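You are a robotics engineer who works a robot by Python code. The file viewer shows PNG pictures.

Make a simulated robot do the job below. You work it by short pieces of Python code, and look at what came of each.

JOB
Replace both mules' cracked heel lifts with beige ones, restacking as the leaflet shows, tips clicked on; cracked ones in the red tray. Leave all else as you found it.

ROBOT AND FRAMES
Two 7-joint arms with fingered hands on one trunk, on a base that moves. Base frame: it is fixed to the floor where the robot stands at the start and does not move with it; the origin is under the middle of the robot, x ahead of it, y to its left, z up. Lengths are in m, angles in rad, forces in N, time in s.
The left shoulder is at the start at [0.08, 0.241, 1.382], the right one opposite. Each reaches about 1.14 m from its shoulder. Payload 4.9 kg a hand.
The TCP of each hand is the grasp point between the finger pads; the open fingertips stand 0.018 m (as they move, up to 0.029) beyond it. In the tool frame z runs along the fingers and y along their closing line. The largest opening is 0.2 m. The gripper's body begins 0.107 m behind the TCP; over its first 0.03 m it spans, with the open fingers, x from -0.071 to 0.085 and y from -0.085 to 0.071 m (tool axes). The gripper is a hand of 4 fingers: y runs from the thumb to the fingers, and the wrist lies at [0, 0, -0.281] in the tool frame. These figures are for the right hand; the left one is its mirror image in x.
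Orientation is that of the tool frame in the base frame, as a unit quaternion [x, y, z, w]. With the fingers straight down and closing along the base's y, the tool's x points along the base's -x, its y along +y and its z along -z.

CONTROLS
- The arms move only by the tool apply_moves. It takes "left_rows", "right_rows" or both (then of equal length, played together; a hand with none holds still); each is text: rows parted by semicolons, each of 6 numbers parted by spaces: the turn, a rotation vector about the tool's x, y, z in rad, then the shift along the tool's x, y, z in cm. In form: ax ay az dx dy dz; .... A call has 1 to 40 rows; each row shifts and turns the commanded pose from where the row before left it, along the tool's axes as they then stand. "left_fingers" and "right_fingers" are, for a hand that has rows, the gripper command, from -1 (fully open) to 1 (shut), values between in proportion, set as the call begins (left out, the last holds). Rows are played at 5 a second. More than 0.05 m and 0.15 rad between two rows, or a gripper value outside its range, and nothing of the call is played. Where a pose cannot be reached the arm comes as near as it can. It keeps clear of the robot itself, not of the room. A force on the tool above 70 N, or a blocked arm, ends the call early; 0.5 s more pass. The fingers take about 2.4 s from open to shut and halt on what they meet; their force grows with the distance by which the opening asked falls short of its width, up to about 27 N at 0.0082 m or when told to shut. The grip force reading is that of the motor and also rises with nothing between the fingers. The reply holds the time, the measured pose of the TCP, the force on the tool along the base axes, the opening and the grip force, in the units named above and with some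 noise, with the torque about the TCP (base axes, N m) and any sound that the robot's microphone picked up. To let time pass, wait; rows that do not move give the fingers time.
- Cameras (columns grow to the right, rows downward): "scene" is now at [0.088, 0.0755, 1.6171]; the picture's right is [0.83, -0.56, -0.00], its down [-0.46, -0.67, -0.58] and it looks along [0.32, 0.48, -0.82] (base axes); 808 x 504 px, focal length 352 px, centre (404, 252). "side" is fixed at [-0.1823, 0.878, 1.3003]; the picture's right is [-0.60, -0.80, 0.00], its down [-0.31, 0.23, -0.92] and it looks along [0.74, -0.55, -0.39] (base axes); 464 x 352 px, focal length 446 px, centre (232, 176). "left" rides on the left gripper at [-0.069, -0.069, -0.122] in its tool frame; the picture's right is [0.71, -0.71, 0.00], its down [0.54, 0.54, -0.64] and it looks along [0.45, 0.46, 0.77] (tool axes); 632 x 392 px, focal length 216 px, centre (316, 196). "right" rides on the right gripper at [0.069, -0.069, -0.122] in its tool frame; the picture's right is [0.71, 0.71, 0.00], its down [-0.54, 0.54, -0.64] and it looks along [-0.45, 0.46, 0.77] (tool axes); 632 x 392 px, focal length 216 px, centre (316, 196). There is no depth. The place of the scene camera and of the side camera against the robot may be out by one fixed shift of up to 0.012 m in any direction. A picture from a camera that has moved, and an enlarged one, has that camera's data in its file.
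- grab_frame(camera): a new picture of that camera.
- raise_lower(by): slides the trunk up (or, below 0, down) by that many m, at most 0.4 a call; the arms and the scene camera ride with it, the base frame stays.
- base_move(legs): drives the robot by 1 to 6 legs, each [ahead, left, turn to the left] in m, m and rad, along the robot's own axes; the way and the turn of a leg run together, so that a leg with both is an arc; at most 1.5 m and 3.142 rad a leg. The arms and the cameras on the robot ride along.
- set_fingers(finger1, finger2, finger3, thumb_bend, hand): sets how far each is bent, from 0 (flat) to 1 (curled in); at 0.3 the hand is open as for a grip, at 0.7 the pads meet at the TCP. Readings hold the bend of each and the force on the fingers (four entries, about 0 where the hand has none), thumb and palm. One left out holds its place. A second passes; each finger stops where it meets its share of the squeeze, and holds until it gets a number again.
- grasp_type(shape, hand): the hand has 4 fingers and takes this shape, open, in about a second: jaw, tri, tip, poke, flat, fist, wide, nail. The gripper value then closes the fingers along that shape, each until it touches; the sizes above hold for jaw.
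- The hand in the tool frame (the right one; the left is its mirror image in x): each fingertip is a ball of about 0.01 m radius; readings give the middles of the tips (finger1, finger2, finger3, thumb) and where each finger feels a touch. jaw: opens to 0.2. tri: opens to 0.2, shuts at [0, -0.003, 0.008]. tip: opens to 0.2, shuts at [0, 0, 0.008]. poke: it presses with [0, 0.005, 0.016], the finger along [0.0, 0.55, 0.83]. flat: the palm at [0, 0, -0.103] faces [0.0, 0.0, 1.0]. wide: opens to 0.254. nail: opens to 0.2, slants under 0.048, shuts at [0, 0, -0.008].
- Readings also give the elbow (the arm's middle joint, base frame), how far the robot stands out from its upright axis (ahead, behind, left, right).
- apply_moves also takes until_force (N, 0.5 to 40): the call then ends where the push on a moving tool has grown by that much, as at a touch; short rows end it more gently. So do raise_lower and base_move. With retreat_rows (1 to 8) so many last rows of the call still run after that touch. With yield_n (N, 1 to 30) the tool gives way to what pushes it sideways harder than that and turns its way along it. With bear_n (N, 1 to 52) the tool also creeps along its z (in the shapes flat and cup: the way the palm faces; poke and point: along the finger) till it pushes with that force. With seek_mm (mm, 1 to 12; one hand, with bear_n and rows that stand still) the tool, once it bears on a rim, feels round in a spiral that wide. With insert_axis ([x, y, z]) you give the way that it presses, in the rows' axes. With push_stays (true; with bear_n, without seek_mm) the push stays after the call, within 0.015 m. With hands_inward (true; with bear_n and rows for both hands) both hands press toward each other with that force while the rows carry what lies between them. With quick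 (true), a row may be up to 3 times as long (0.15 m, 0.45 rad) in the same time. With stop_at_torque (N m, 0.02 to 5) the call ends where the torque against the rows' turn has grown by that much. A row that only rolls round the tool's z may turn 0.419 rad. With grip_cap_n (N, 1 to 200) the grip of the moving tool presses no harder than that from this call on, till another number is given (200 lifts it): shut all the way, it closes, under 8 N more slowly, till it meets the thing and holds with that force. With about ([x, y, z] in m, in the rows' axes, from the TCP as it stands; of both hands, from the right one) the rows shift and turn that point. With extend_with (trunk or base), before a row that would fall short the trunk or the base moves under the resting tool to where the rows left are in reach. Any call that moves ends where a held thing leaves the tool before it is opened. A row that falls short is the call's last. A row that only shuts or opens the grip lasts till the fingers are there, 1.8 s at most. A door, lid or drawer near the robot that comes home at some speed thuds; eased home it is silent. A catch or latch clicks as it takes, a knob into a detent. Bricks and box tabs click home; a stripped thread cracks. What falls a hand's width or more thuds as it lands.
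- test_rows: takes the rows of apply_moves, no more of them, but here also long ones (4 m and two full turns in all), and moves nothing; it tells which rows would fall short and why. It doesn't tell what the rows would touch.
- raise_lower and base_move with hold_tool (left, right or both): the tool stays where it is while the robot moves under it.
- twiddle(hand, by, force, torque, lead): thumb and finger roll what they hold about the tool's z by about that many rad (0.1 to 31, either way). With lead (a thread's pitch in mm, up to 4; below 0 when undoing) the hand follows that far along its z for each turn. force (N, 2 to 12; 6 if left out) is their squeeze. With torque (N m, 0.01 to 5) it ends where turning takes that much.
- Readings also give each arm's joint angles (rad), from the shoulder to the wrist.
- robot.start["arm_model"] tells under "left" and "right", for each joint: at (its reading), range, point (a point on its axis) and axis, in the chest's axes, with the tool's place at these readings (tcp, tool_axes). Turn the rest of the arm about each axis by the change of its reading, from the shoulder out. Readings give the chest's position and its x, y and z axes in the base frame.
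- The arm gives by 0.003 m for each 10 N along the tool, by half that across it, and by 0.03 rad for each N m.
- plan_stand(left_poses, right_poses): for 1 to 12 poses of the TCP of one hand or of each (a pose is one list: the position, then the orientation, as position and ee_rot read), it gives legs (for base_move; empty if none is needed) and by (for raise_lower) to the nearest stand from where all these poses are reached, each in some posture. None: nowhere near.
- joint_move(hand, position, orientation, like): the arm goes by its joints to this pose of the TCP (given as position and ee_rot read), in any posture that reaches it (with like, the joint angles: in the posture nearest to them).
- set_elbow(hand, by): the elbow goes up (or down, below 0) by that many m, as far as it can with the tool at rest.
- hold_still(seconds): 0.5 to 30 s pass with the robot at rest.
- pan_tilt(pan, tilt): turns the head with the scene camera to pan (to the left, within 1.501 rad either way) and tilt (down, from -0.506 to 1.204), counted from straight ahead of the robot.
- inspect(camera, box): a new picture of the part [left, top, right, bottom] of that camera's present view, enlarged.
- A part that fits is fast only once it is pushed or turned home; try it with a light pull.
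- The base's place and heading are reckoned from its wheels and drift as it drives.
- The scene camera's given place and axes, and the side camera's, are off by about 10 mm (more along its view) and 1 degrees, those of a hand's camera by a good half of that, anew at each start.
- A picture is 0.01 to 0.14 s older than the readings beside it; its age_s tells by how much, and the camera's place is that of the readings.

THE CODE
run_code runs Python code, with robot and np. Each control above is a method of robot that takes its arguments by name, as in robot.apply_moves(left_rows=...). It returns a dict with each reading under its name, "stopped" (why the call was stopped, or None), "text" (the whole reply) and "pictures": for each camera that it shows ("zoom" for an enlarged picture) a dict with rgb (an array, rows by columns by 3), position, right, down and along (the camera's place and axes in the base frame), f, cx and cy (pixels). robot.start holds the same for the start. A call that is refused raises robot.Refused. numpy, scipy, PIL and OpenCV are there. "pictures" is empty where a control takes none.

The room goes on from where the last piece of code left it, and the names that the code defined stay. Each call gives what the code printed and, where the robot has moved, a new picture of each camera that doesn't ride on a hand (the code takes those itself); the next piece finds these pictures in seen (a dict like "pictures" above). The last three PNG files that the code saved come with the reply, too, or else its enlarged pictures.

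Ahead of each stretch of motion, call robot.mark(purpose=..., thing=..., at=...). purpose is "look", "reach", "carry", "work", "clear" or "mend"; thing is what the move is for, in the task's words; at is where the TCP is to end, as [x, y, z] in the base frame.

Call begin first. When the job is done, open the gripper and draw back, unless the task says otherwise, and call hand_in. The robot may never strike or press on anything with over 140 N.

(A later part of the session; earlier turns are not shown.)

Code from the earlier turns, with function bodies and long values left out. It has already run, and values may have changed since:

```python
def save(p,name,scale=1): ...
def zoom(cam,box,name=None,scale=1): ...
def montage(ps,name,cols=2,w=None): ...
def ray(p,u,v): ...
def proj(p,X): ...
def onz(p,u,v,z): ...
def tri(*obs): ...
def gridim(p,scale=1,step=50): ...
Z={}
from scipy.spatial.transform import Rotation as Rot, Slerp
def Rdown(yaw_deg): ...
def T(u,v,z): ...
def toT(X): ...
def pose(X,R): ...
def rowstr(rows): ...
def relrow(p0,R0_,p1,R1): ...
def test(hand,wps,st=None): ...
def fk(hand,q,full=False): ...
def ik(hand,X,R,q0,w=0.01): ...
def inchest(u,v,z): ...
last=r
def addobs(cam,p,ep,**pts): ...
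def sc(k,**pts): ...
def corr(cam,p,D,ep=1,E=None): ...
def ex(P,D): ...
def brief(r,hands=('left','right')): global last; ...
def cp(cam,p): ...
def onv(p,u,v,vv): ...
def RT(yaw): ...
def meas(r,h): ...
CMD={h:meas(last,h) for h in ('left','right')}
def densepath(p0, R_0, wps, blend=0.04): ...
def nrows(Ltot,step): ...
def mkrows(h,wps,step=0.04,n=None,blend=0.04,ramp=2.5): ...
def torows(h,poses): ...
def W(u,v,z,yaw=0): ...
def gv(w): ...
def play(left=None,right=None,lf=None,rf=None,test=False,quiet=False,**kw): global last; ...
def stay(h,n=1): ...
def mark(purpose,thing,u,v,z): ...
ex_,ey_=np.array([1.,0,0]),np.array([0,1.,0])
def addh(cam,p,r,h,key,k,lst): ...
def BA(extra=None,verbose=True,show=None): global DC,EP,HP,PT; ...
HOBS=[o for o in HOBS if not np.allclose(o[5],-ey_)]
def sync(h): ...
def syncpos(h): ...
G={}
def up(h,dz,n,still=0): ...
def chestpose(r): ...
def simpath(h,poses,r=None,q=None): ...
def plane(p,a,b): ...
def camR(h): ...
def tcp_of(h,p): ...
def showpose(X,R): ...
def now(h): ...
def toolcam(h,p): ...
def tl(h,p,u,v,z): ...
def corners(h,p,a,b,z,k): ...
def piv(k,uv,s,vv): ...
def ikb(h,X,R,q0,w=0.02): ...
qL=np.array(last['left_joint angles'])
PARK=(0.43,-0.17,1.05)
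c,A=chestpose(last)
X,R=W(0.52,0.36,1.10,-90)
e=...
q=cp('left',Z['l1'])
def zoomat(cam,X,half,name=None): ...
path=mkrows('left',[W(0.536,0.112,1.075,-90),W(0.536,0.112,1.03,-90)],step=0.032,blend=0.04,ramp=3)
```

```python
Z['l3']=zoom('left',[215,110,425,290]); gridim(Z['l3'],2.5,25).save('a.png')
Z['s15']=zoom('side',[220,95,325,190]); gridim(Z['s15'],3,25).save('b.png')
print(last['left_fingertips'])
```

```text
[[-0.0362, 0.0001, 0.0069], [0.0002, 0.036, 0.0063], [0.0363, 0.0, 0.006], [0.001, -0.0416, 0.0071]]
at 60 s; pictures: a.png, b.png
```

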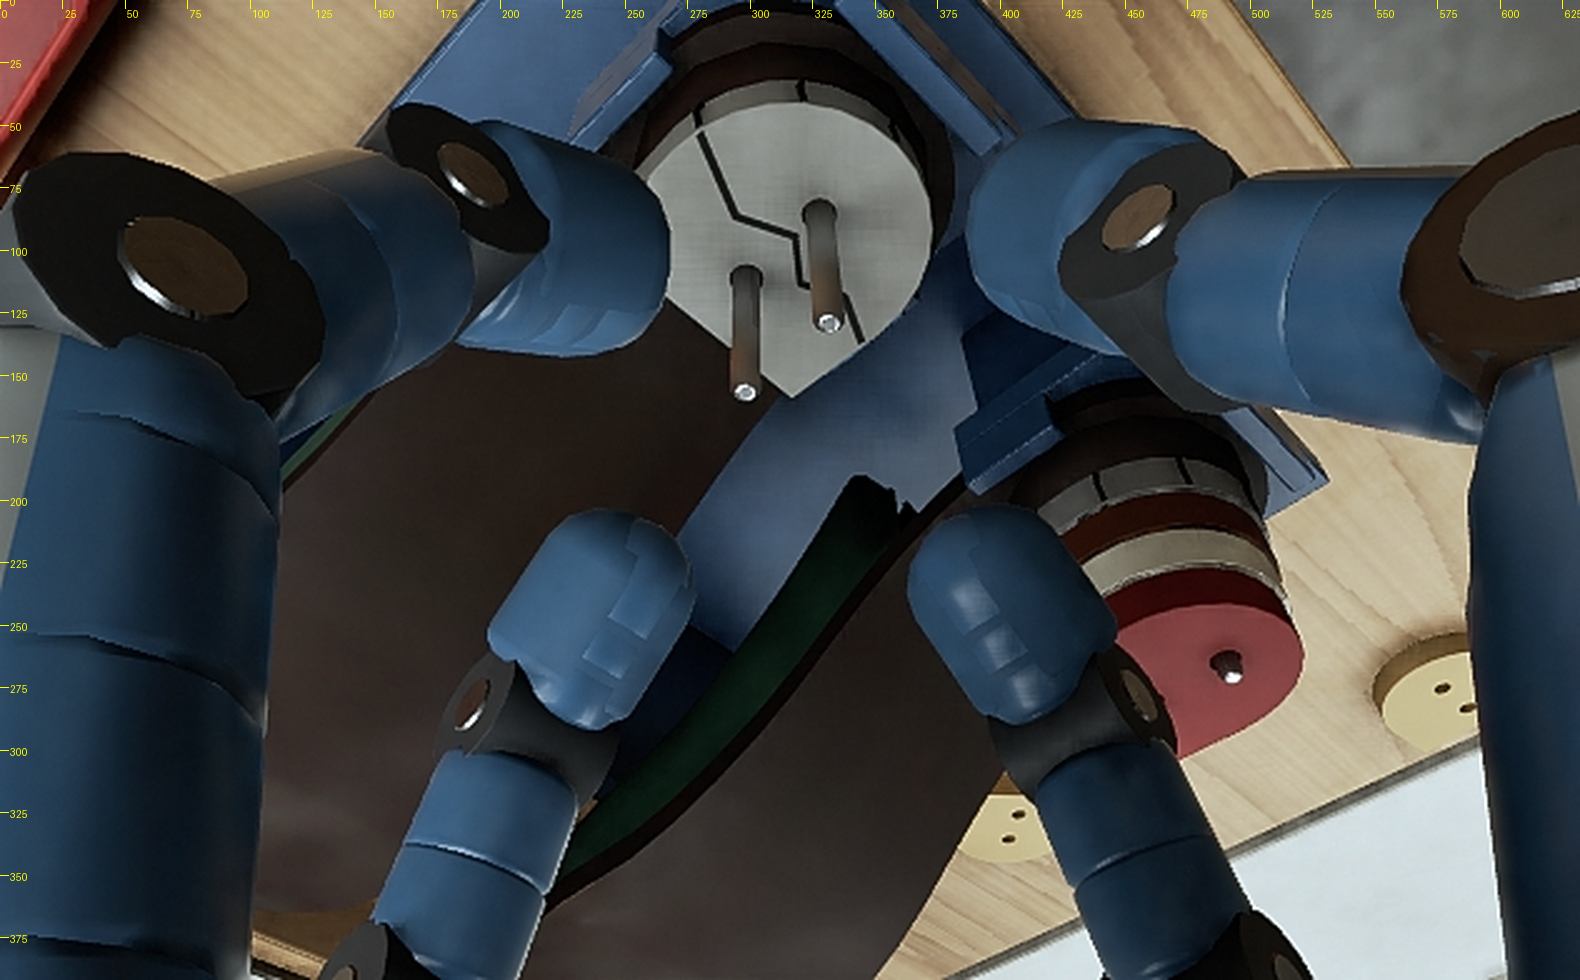

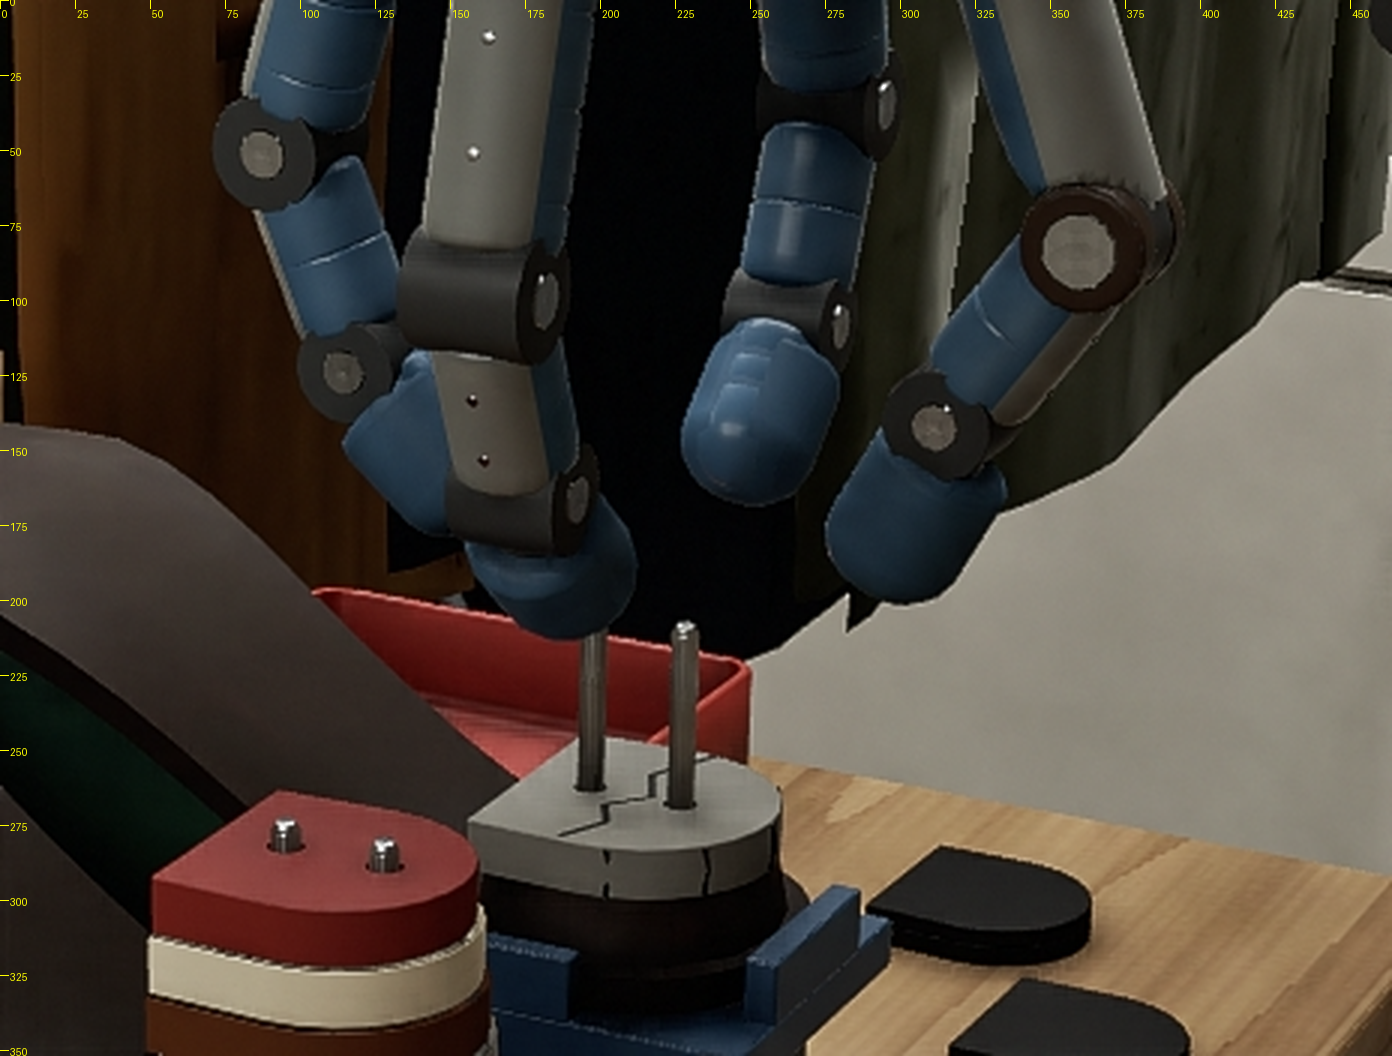

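```python
addobs('side',Z['s7'],1,**sc(3,pRf=(593,622),pRb=(740,649)))
addobs('right',Z['r15'],1,**sc(2.5,pRb=(779,486),pRf=(646,591)))
addobs('left',Z['l2'],1,**sc(2.5,pRb=(848,608),pRf=(723,711),gRb=(833,443),gRf=(725,541),gRl=(794,719)))
addobs('side',Z['s14'],1,**sc(3,gRf=(588,819),gRb=(734,847),gRl=(391,873),pLf=(100,873),pLb=(259,905)))
addobs('right',Z['r18'],1,**sc(2.5,pLb=(1339,801),pLf=(1242,850)))
addobs('left',Z['l3'],1,**sc(2.5,pLb=(1233,678),seatLl=(1329,480),Ah_flat=(1018,815),Ah_round=(1008,839),Bh_round=(1442,688)))
addobs('left',Z['l1'],1,**sc(1.5,pLb=(301,63)))
addobs('left',Z['l1A'],1,**sc(1.5,Ah_flat=(506,325.5),Ah_round=(508.5,388.5),Ac1=(390,270),Ac2=(618,286.5)))
addobs('left',Z['l1B'],1,**sc(1.5,Bh_round=(1393-948,277.5),Bh_flat=(1455-948,329),Bc1=(1410-948,443.5),Bc2=(1590.5-948,280)))
def addh2(cam,p,pose_,key,k,lst):
    for e,t,(u,v) in lst: HOBS.append((cam,{a:p[a] for a in ('position','right','down','along','f','cx','cy')},pose_[0],pose_[1],key,e,t,u/k,v/k))
pl=tcp_of('left',Z['l3'])
addh2('left',Z['l3'],pl,'d2',2.5,[(-ex_,-ey_,(473,175)),(ey_,-ex_,(473,703)),(ex_,-ey_,(1140,694))])
addh2('side',Z['s15'],pl,'d2',3,[(ey_,ex_,(342,372)),(ex_,-ey_,(577,500)),(-ex_,-ey_,(839,327))])
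addh2('left',Z['l3'],pl,'m2',2.5,[(-ex_,-ey_,(183,267))])
addh2('side',Z['s15'],pl,'m2',3,[(ey_,ex_,(262,155)),(ex_,-ey_,(545,296)),(-ex_,-ey_,(886,101))])
def ex2(P,D):
    r=ex(P,D)
    r+=[(P['Ah_flat'][2]-0.8685)/0.001]
    return r
s=BA(ex2,show='tABpg')
```

```text
cost 68.00345896366306 E [-0.0006 -0.0015 -0.0004] {'d1': array([ 0.0613,  0.0102, -0.0092]), 'd2': array([ 0.0573,  0.011 , -0.0095]), 'm1': array([ 0.0756,  0.0114, -0.0482]), 'm2': array([ 0.0733,  0.012 , -0.0484])}
side [-0.0028  0.0032 -0.0064 -0.0047 -0.0037  0.002 ]
scene [-0.0018  0.0005  0.0073  0.0004  0.014  -0.0091]
left [-0.0044 -0.0044  0.0002  0.0099 -0.0003  0.0129]
right [-0.003   0.0005 -0.0026 -0.0084 -0.0005  0.0025]
Ac1 [0.6981 0.3778 0.8682]
Ac2 [0.6669 0.4163 0.8682]
Ah_flat [0.6924 0.4051 0.8682]
Ah_round [0.7064 0.4164 0.8681]
Bc1 [0.5564 0.4871 0.8682]
Bc2 [0.5069 0.4832 0.8681]
Bh_flat [0.5328 0.4724 0.8682]
Bh_round [0.5341 0.4545 0.8682]
gRb [0.5291 0.1122 0.9642]
gRf [0.5472 0.1122 0.9642]
gRl [0.56  0.137 0.964]
pLb [0.5304 0.2285 0.9988]
pLf [0.5481 0.2283 0.9989]
pRb [0.5297 0.1123 0.9987]
pRf [0.5476 0.1121 0.9987]
plNL [0.4992 0.2829 0.8675]
plNR [0.4973 0.0568 0.8679]
tLl [0.5623 0.2462 1.0029]
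tLr [0.562  0.2055 1.0029]
tRl [0.5607 0.1313 1.0032]
tRr [0.5603 0.0913 1.0032]
bad right tRr [-2.0288 -0.1828]
bad right tRl [-2.7379 -0.7689]
bad scene tRl [-1.3713  2.3754]
bad scene tRr [-1.8081  3.2082]
bad left seatLl [-2.0207 -0.9511]
bad left ('d2', array([-1., -0., -0.])) [1.8693 0.7943]
bad side ('m2', array([0., 1., 0.])) [-2.0439 -1.3745]
at 60 s; pictures: none, as the robot has not moved
```

```python
corners('left',Z['l2'],(848,608),(723,711),1.030-0.9987,2.5)
corners('left',Z['l2'],(833,443),(725,541),1.030-0.9642,2.5)
r=play(left=mkrows('left',[W(0.536,0.1122,0.9725,-90)],step=0.016))
print(r['left_fingertips'])
Z['s16']=zoom('side',[230,135,308,194])
r=play(left=stay('left',1),lf=1,grip_cap_n=8); print(r.get('left_touch'),r['left_fingertips'])
now('left')
Z['l4']=zoom('left',[235,120,405,240]); gridim(Z['l4'],2.5,25).save('a.png')
Z['s17']=zoom('side',[230,135,308,194]); montage([gridim(Z['s16'],2,25),gridim(Z['s17'],2,25)],'b.png')
```

```text
mid [-0.05  2.1  31.3 ] len 17.88 ang 90.75
mid [-0.34  1.88 65.8 ] len 17.98 ang 90.02
left cmd-meas [-1.0334  0.5202 -2.5   ]
t 62.2 stopped: None
left T [0.537  0.1117 0.975 ] yaw -89.95 tilt -0.34 0.32 F [-0.  -0.1  8.4] w 0.064 gf 0.0 [0.0, 7.8, 0.0, 0.1, 0.0, 0.1]
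   q [0.487, 0.929, -1.796, 1.883, 0.887, -1.585, 1.471] elbow [0.4591 0.5209 1.2754]
  > left joints allow a turn about the tool's z of: [4.887, -2.094]
chest [-0.0147, 0.1572, 1.5523]
[[-0.0406, 0.0002, 0.0081], [0.0002, 0.0388, 0.0081], [0.0409, 0.0, 0.0082], [-0.0001, -0.0409, 0.0077]]
left cmd-meas [-1.7301 -0.0407 -2.2   ]
t 63.5 stopped: None
left T [0.5377 0.1122 0.9747] yaw -90.10 tilt -0.12 0.19 F [ 0.1 -0.5  4.4] w 0.0487 gf 8.3 [1.4, 4.8, 1.4, 0.0, 1.2, 0.0]
   q [0.485, 0.929, -1.796, 1.881, 0.888, -1.585, 1.468] elbow [0.4591 0.5209 1.2754]
  > left joints allow a turn about the tool's z of: [4.887, -2.094]
chest [-0.0162, 0.1577, 1.5525]
[[-0.0258, -0.0003, 0.0088], [0.0043, 0.0257, 0.0156], [0.0256, 0.0009, 0.0087], [-0.0004, -0.0276, 0.0092]] [[-0.0335, 0.0001, 0.0081], [0.0015, 0.0314, 0.0068], [0.0353, -0.0003, 0.0077], [0.0001, -0.0347, 0.008]]
left now T [0.5387 0.1121 0.9737] yaw -90.02  z-axis(u,v) deg 0.25 0.12 | cmd-now mm [-2.692   0.1048 -1.2438]
at 63 s; pictures: scene, side, a.png, b.png
```

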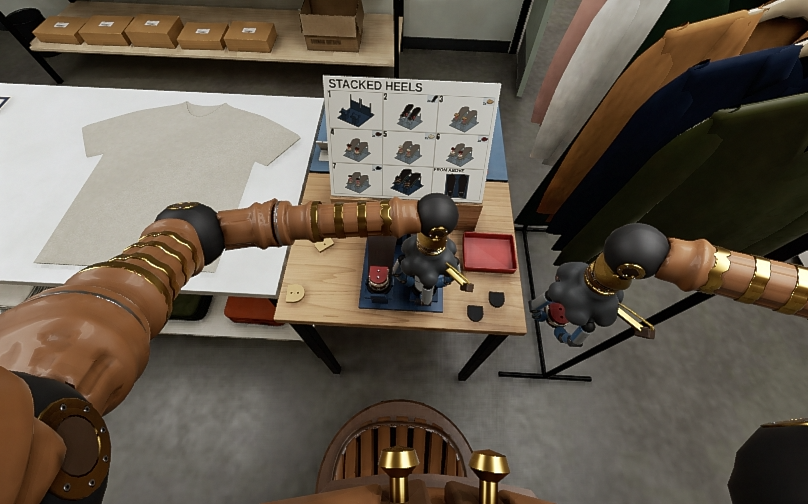

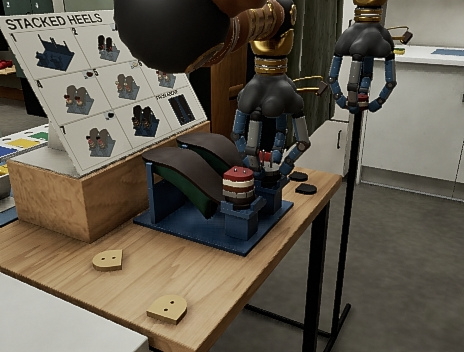

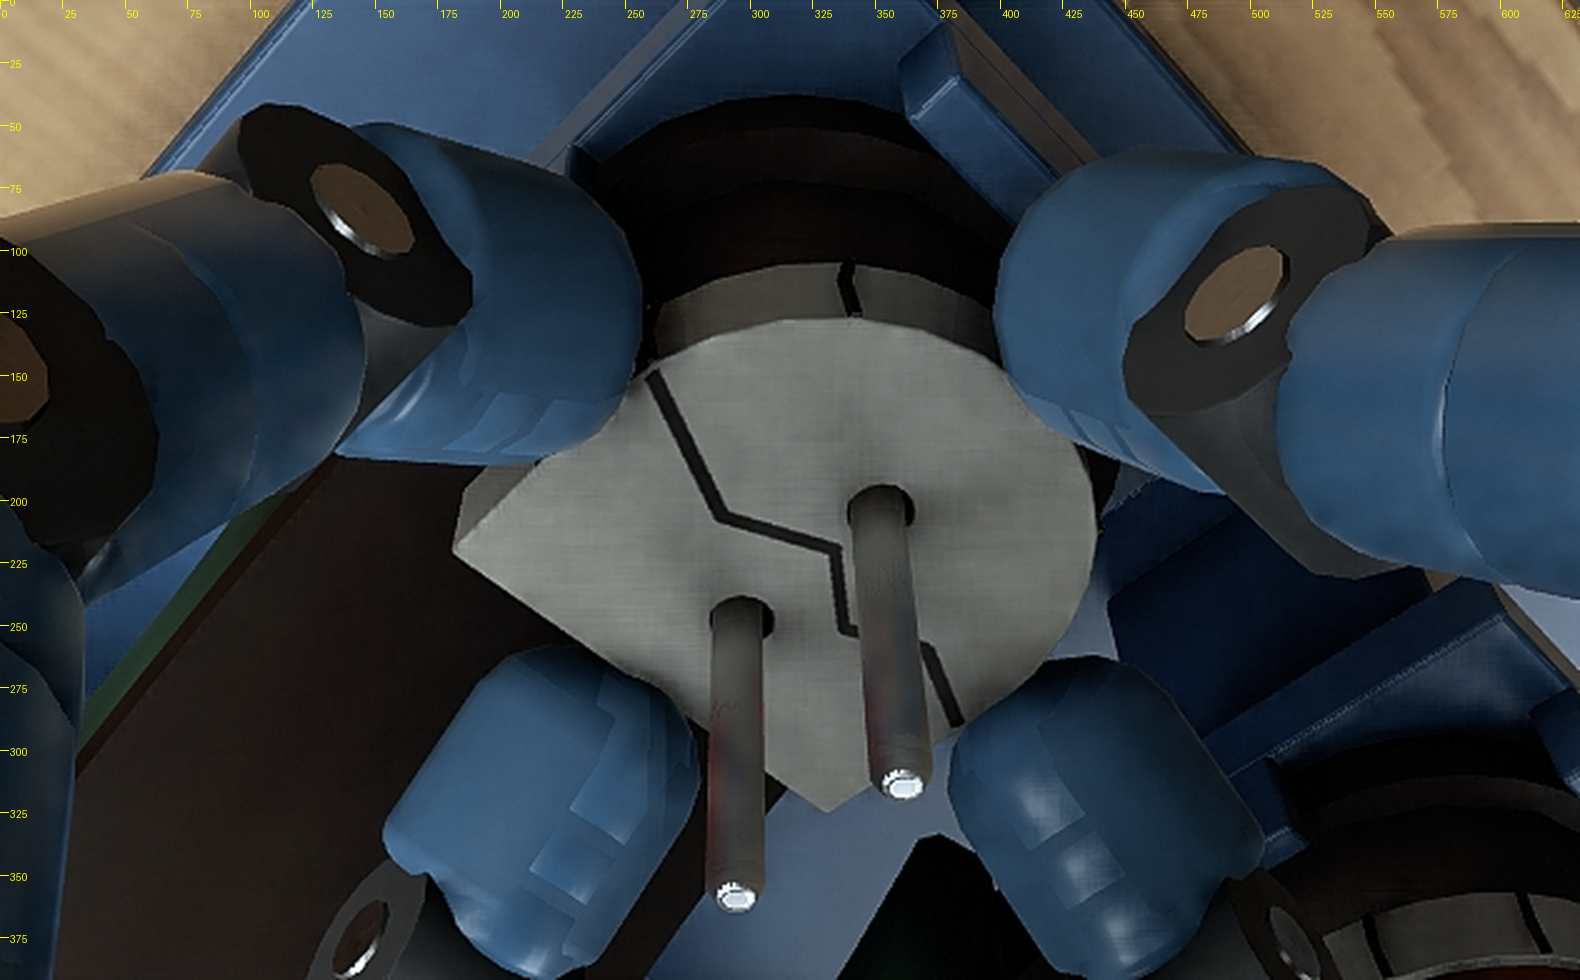

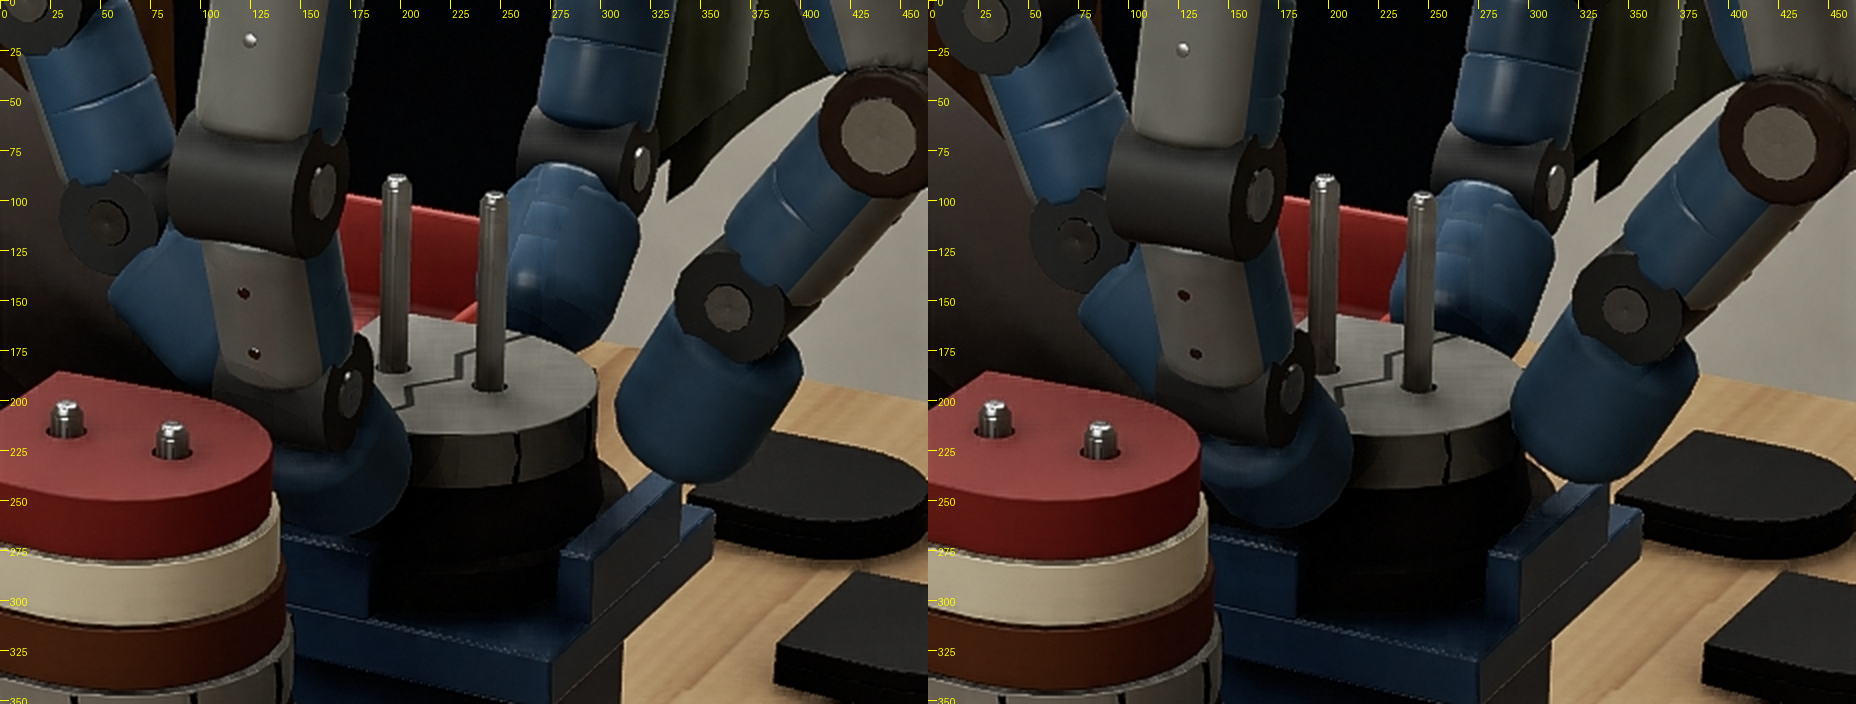

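```python
mark('carry','cracked lift of the right mule',0.685,-0.06,0.885)
G['crR']=dict(pose=CMD['left'],pic=Z['l4'])
r=play(left=up('left',0.016,5)); print(r.get('left_touch'),r['left_fingertips'])
now('left')
Z['l5']=zoom('left',[235,120,405,240]); gridim(Z['l5'],2,25).save('a.png')
Z['s18']=zoom('side',[230,135,308,194]); gridim(Z['s18'],2,25).save('b.png')
```

```text
left cmd-meas [-1.499  -0.2565  0.4   ]
t 65.0 stopped: None
left T [0.5375 0.1125 0.9881] yaw -89.95 tilt 0.19 0.12 F [ 0.7  0.5 -0.4] w 0.0478 gf 7.7 [6.6, 5.3, 6.4, 0.0, 5.5, 0.1]
   q [0.485, 0.935, -1.775, 1.904, 0.906, -1.611, 1.477] elbow [0.4612 0.5198 1.2807]
  > left joints allow a turn about the tool's z of: [4.887, -2.094]
chest [-0.0142, 0.1588, 1.5531]
[[-0.0256, 0.0015, 0.009], [0.0002, 0.0241, 0.0102], [0.026, 0.0026, 0.0099], [-0.0003, -0.0257, 0.0091]] [[-0.0325, 0.0007, 0.0074], [0.0004, 0.0307, 0.0075], [0.0333, 0.0009, 0.0085], [0.0, -0.0332, 0.0074]]
left now T [0.5387 0.1117 0.9882] yaw -90.05  z-axis(u,v) deg -0.07 0.19 | cmd-now mm [-2.6931  0.493   0.3478]
at 65 s; pictures: scene, side, a.png, b.png
```

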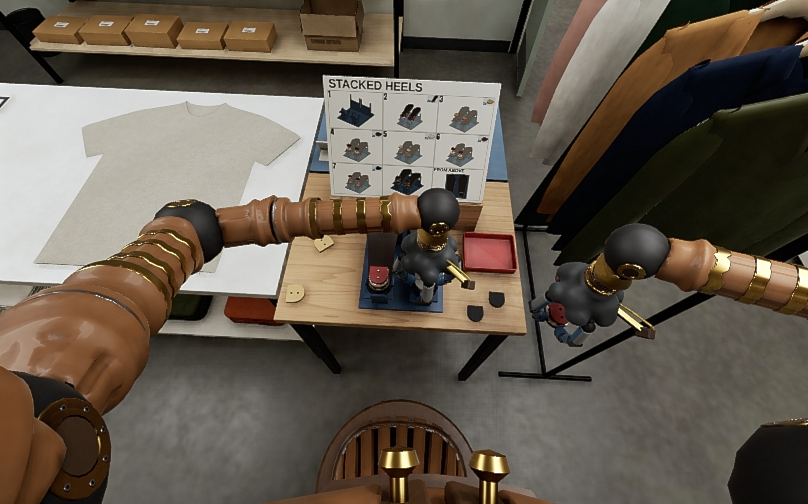

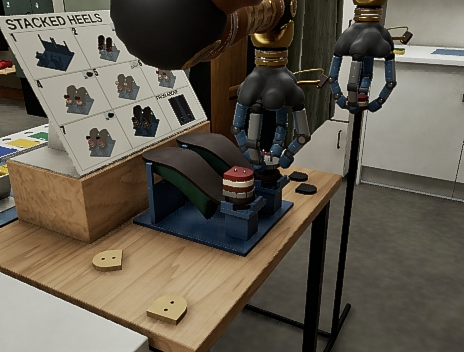

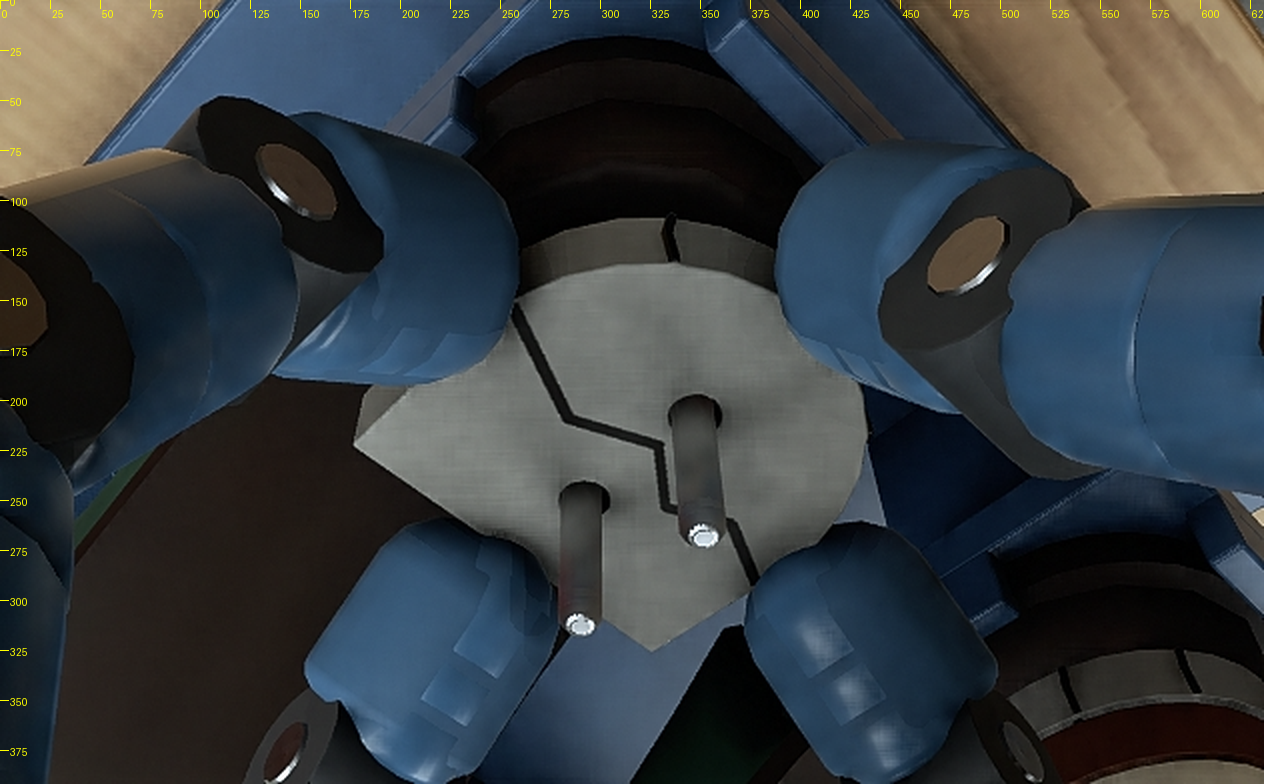

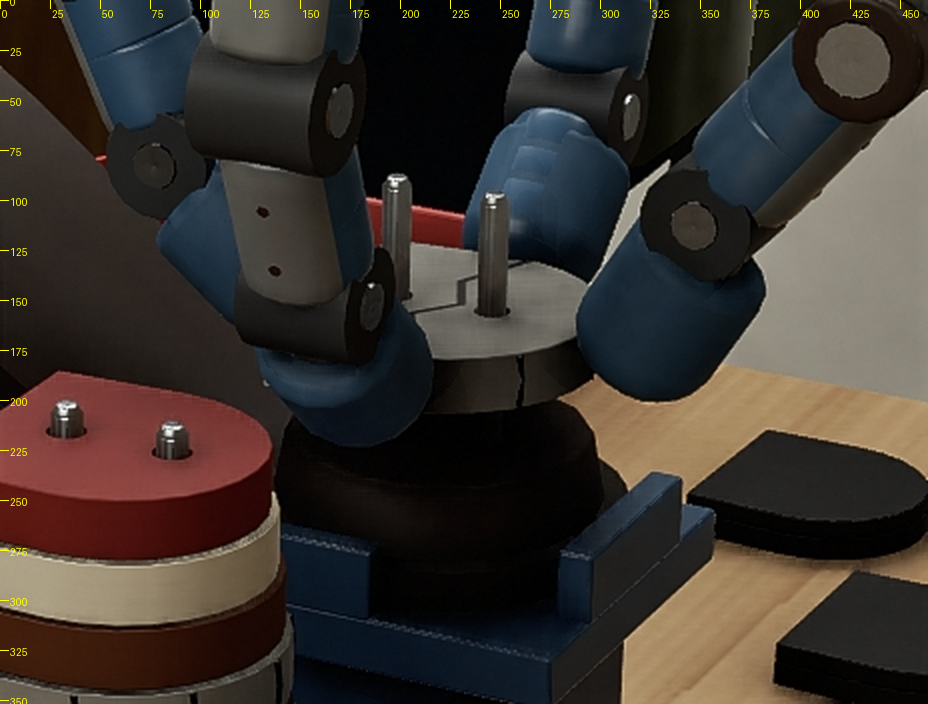

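```python
r=play(left=up('left',0.0355,7))
now('left')
Z['l6']=zoom('left',[235,100,405,240]); gridim(Z['l6'],2.5,25).save('a.png')
Z['s19']=zoom('side',[230,120,308,179]); gridim(Z['s19'],2,25).save('b.png')
G['crR']['hover']=dict(pose=CMD['left'],pic=Z['l6'],side=Z['s19'])
Z['c5']=zoom('scene',[430,215,565,299]); Z['l7']=zoom('left',[0,0,280,174])
montage([gridim(Z['c5'],1.2,50),gridim(Z['l7'],1.5,50)],'c.png')
```

```text
left cmd-meas [0. 0. 0.]
t 66.6 stopped: stopped in row 7 (left hand): the held thing left the tool; the commanded pose is now the measured one
left T [0.5358 0.1121 1.0121] yaw -89.95 tilt 0.03 0.16 F [ 4.1 -1.4  0.8] w 0.0462 gf 8.1 [4.2, 2.4, 4.0, 0.0, 0.1, 0.1]
   q [0.478, 0.958, -1.747, 1.939, 0.937, -1.646, 1.496] elbow [0.4673 0.5227 1.2895]
  > left joints allow a turn about the tool's z of: [4.887, -1.92]
  > stopped in row 7 (left hand): the held thing left the tool; the commanded pose is now the measured one
chest [-0.0145, 0.1586, 1.5534]
left now T [0.5371 0.111  1.0136] yaw -90.00  z-axis(u,v) deg 0.04 0.22 | cmd-now mm [-1.3344  1.1632 -1.5162]
at 68 s; pictures: scene, side, a.png, b.png, c.png
```

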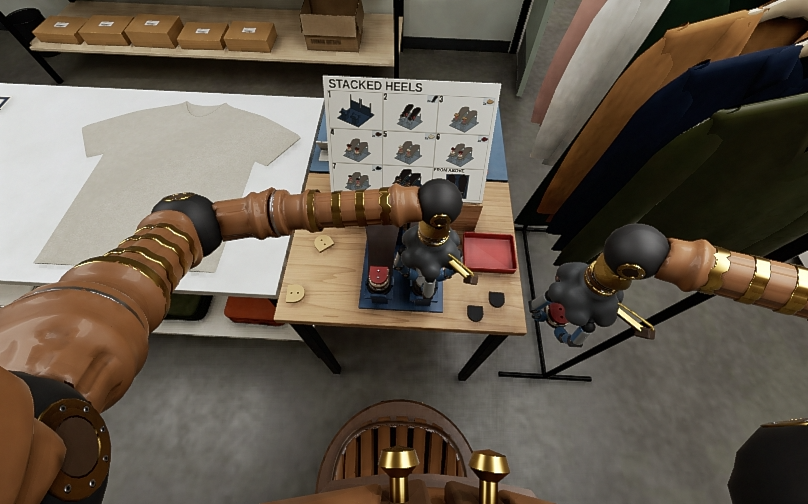

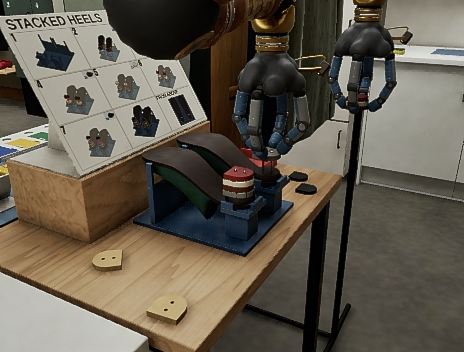

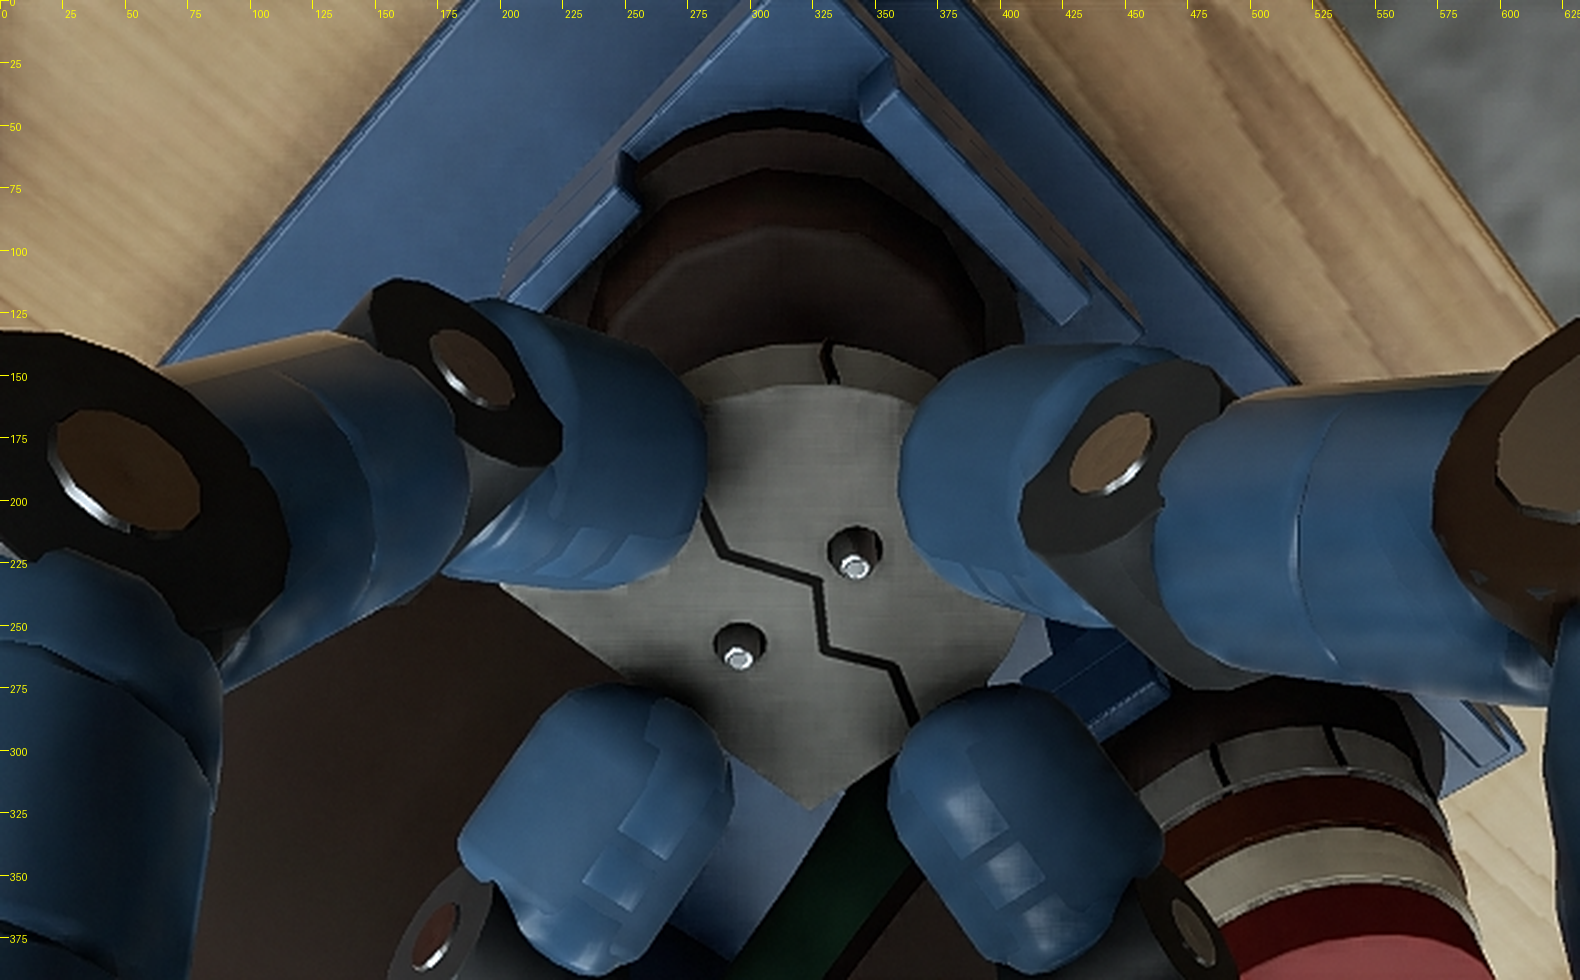

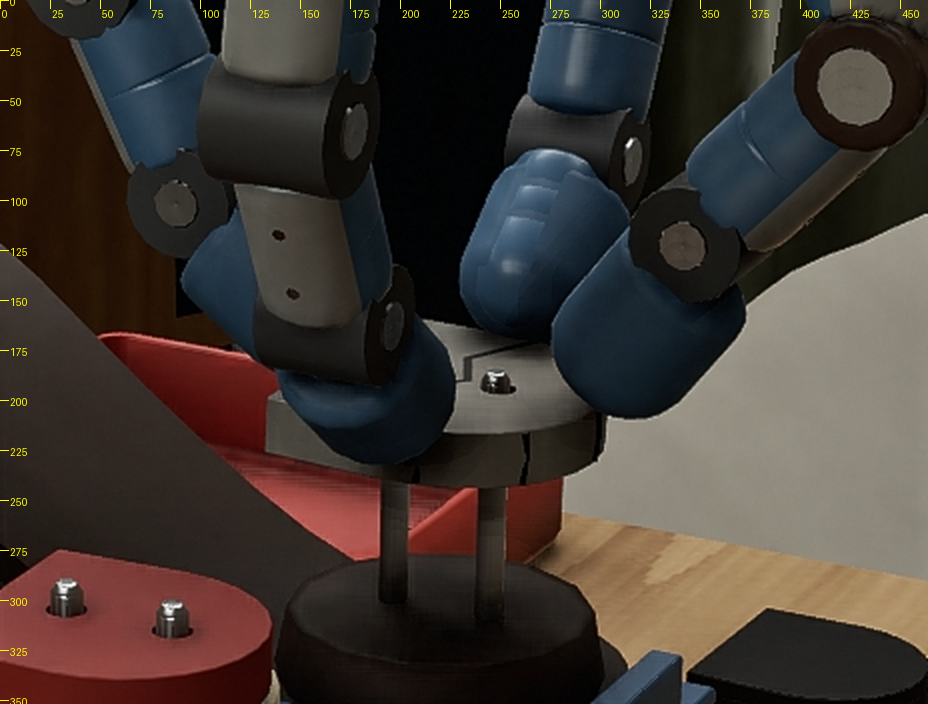

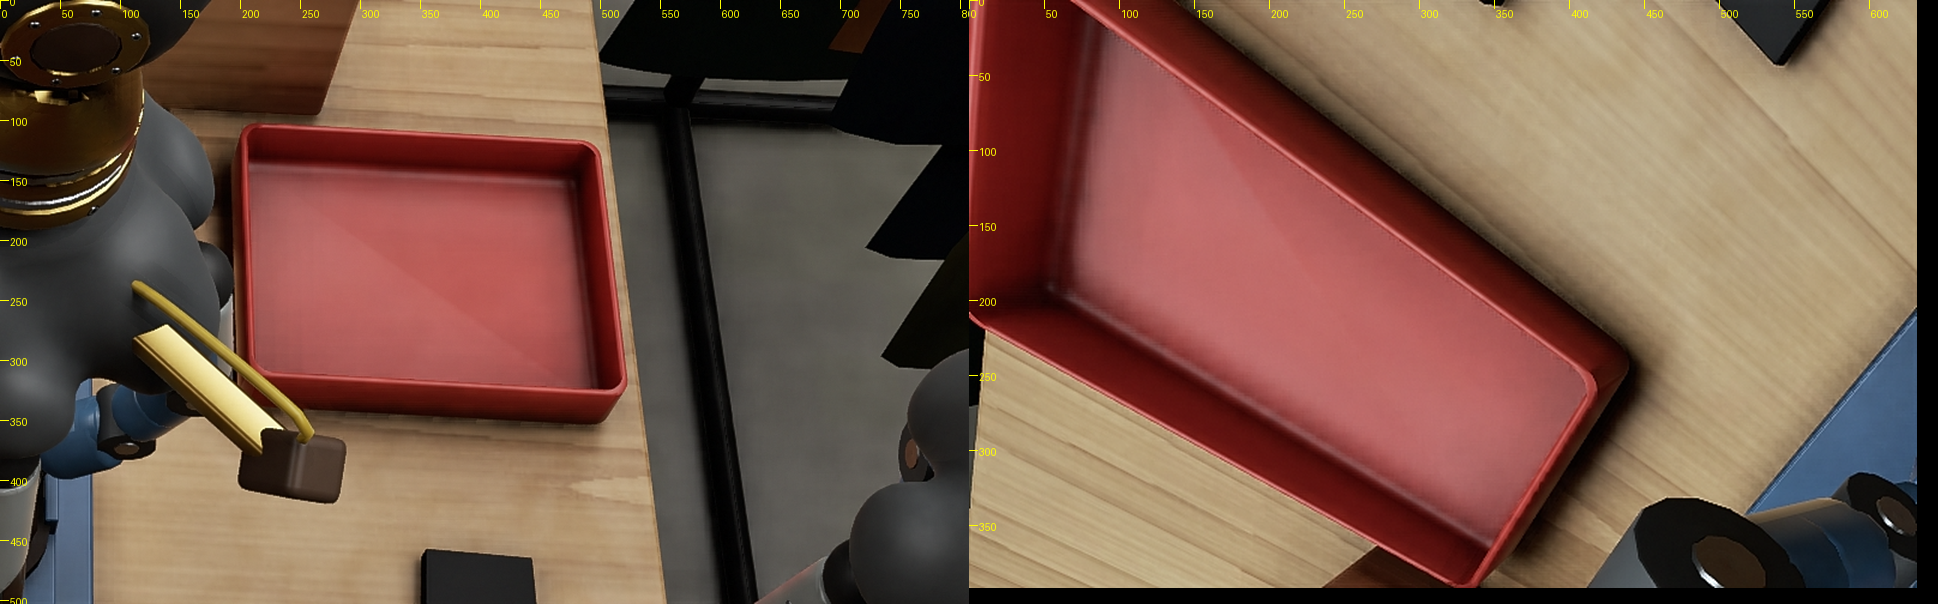

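```python
print(last['text'])
r=robot.hold_still(seconds=0.5); brief(r,['left']); print(r.get('left_touch'),r['left_fingertips'],r.get('left_mean force'))
Z['l8']=zoom('left',[255,130,385,215]); gridim(Z['l8'],2.5,25).save('a.png')
Z['s20']=zoom('side',[230,120,308,179]); gridim(Z['s20'],3,25).save('b.png')
```

```text
clock: 66.6
left_position: [0.4405, 0.325, 1.0121]
left_ee_rot: [0.54, 0.842, 0.001, -0.001]
left_wrist_force: [4.3, 0.4, 0.8]
left_ft_torque: [0.02, -0.05, 0.02]
left_grip_width: 0.0462
left_grasp_force: 8.1
left_shape: jaw
left_bend: [0.63, 0.64, 0.63, 0.61]
left_finger forces: [4.2, 2.4, 4.0, 0.0, 0.1, 0.1]
left_fingertips: [[-0.0283, 0.0002, 0.0065], [-0.0003, 0.0272, 0.0059], [0.0295, 0.0007, 0.0054], [0.0001, -0.0259, 0.0051]]
left_touch: [[-0.0253, 0.0021, 0.0175], [0.0014, 0.0237, 0.0169], [0.0259, 0.0021, 0.0174], -]
left_joint angles: [0.478, 0.958, -1.747, 1.939, 0.937, -1.646, 1.496]
left_elbow: [0.2073, 0.6698, 1.2895]
right_position: [0.4635, 0.0226, 1.0509]
right_ee_rot: [-0.212, 0.977, 0.0, -0.001]
right_wrist_force: [0.5, 0.1, -0.7]
right_ft_torque: [0.02, 0.02, 0.05]
right_grip_width: 0.0421
right_grasp_force: 10.1
right_shape: jaw
right_bend: [0.61, 0.61, 0.62, 0.62]
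right_finger forces: [9.4, 12.0, 8.1, 0.1, 10.5, 0.1]
right_fingertips: [[0.0309, -0.0001, 0.0077], [-0.0012, 0.0323, 0.0078], [-0.0299, -0.0005, 0.0079], [-0.0005, -0.0303, 0.0075]]
right_touch: [[0.0243, 0.0002, 0.0079], [-0.0022, 0.0262, 0.0082], [-0.0243, -0.0002, 0.0074], [-0.001, -0.0237, 0.0072]]
right_joint angles: [1.412, 1.396, -2.169, 2.421, 0.99, -1.333, -0.436]
right_elbow: [0.4204, -0.3715, 1.4516]
left joints allow a turn about the tool's z of: [4.887, -1.92]
trunk travel left (down, up): [-0.571, 0.269]
robot x, y, heading: [-0.0189, 0.158, 0.428]
stands out: [0.572, 0.3, 0.437, 0.746]
chest position: [-0.0145, 0.1586, 1.5534]
chest axes: [[0.9102, 0.4141, -0.0036], [-0.4141, 0.9102, 0.0017], [0.004, 0.0, 1.0]]
head pan, tilt: [0.051, 1.051]
stopped in row 7 (left hand): the held thing left the tool; the commanded pose is now the measured one
t 70.7 stopped: None
left T [0.5358 0.1121 1.0121] yaw -89.95 tilt 0.19 0.12 F [2.3 0.4 0.8] w 0.0462 gf 8.3 [4.1, 2.4, 4.0, 0.0, 0.0, 0.0]
   q [0.478, 0.958, -1.747, 1.939, 0.937, -1.646, 1.496] elbow [0.4673 0.5227 1.2895]
chest [-0.0144, 0.1587, 1.5534]
[[-0.0253, 0.0023, 0.0171], [0.0011, 0.0246, 0.0159], [0.0263, 0.0023, 0.017], None] [[-0.028, 0.0, 0.0062], [-0.0003, 0.0272, 0.0059], [0.0295, 0.0007, 0.0054], [0.0001, -0.0259, 0.0051]] [2.63, 1.01, 1.18]
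at 72 s; pictures: scene, side, a.png, b.png
```

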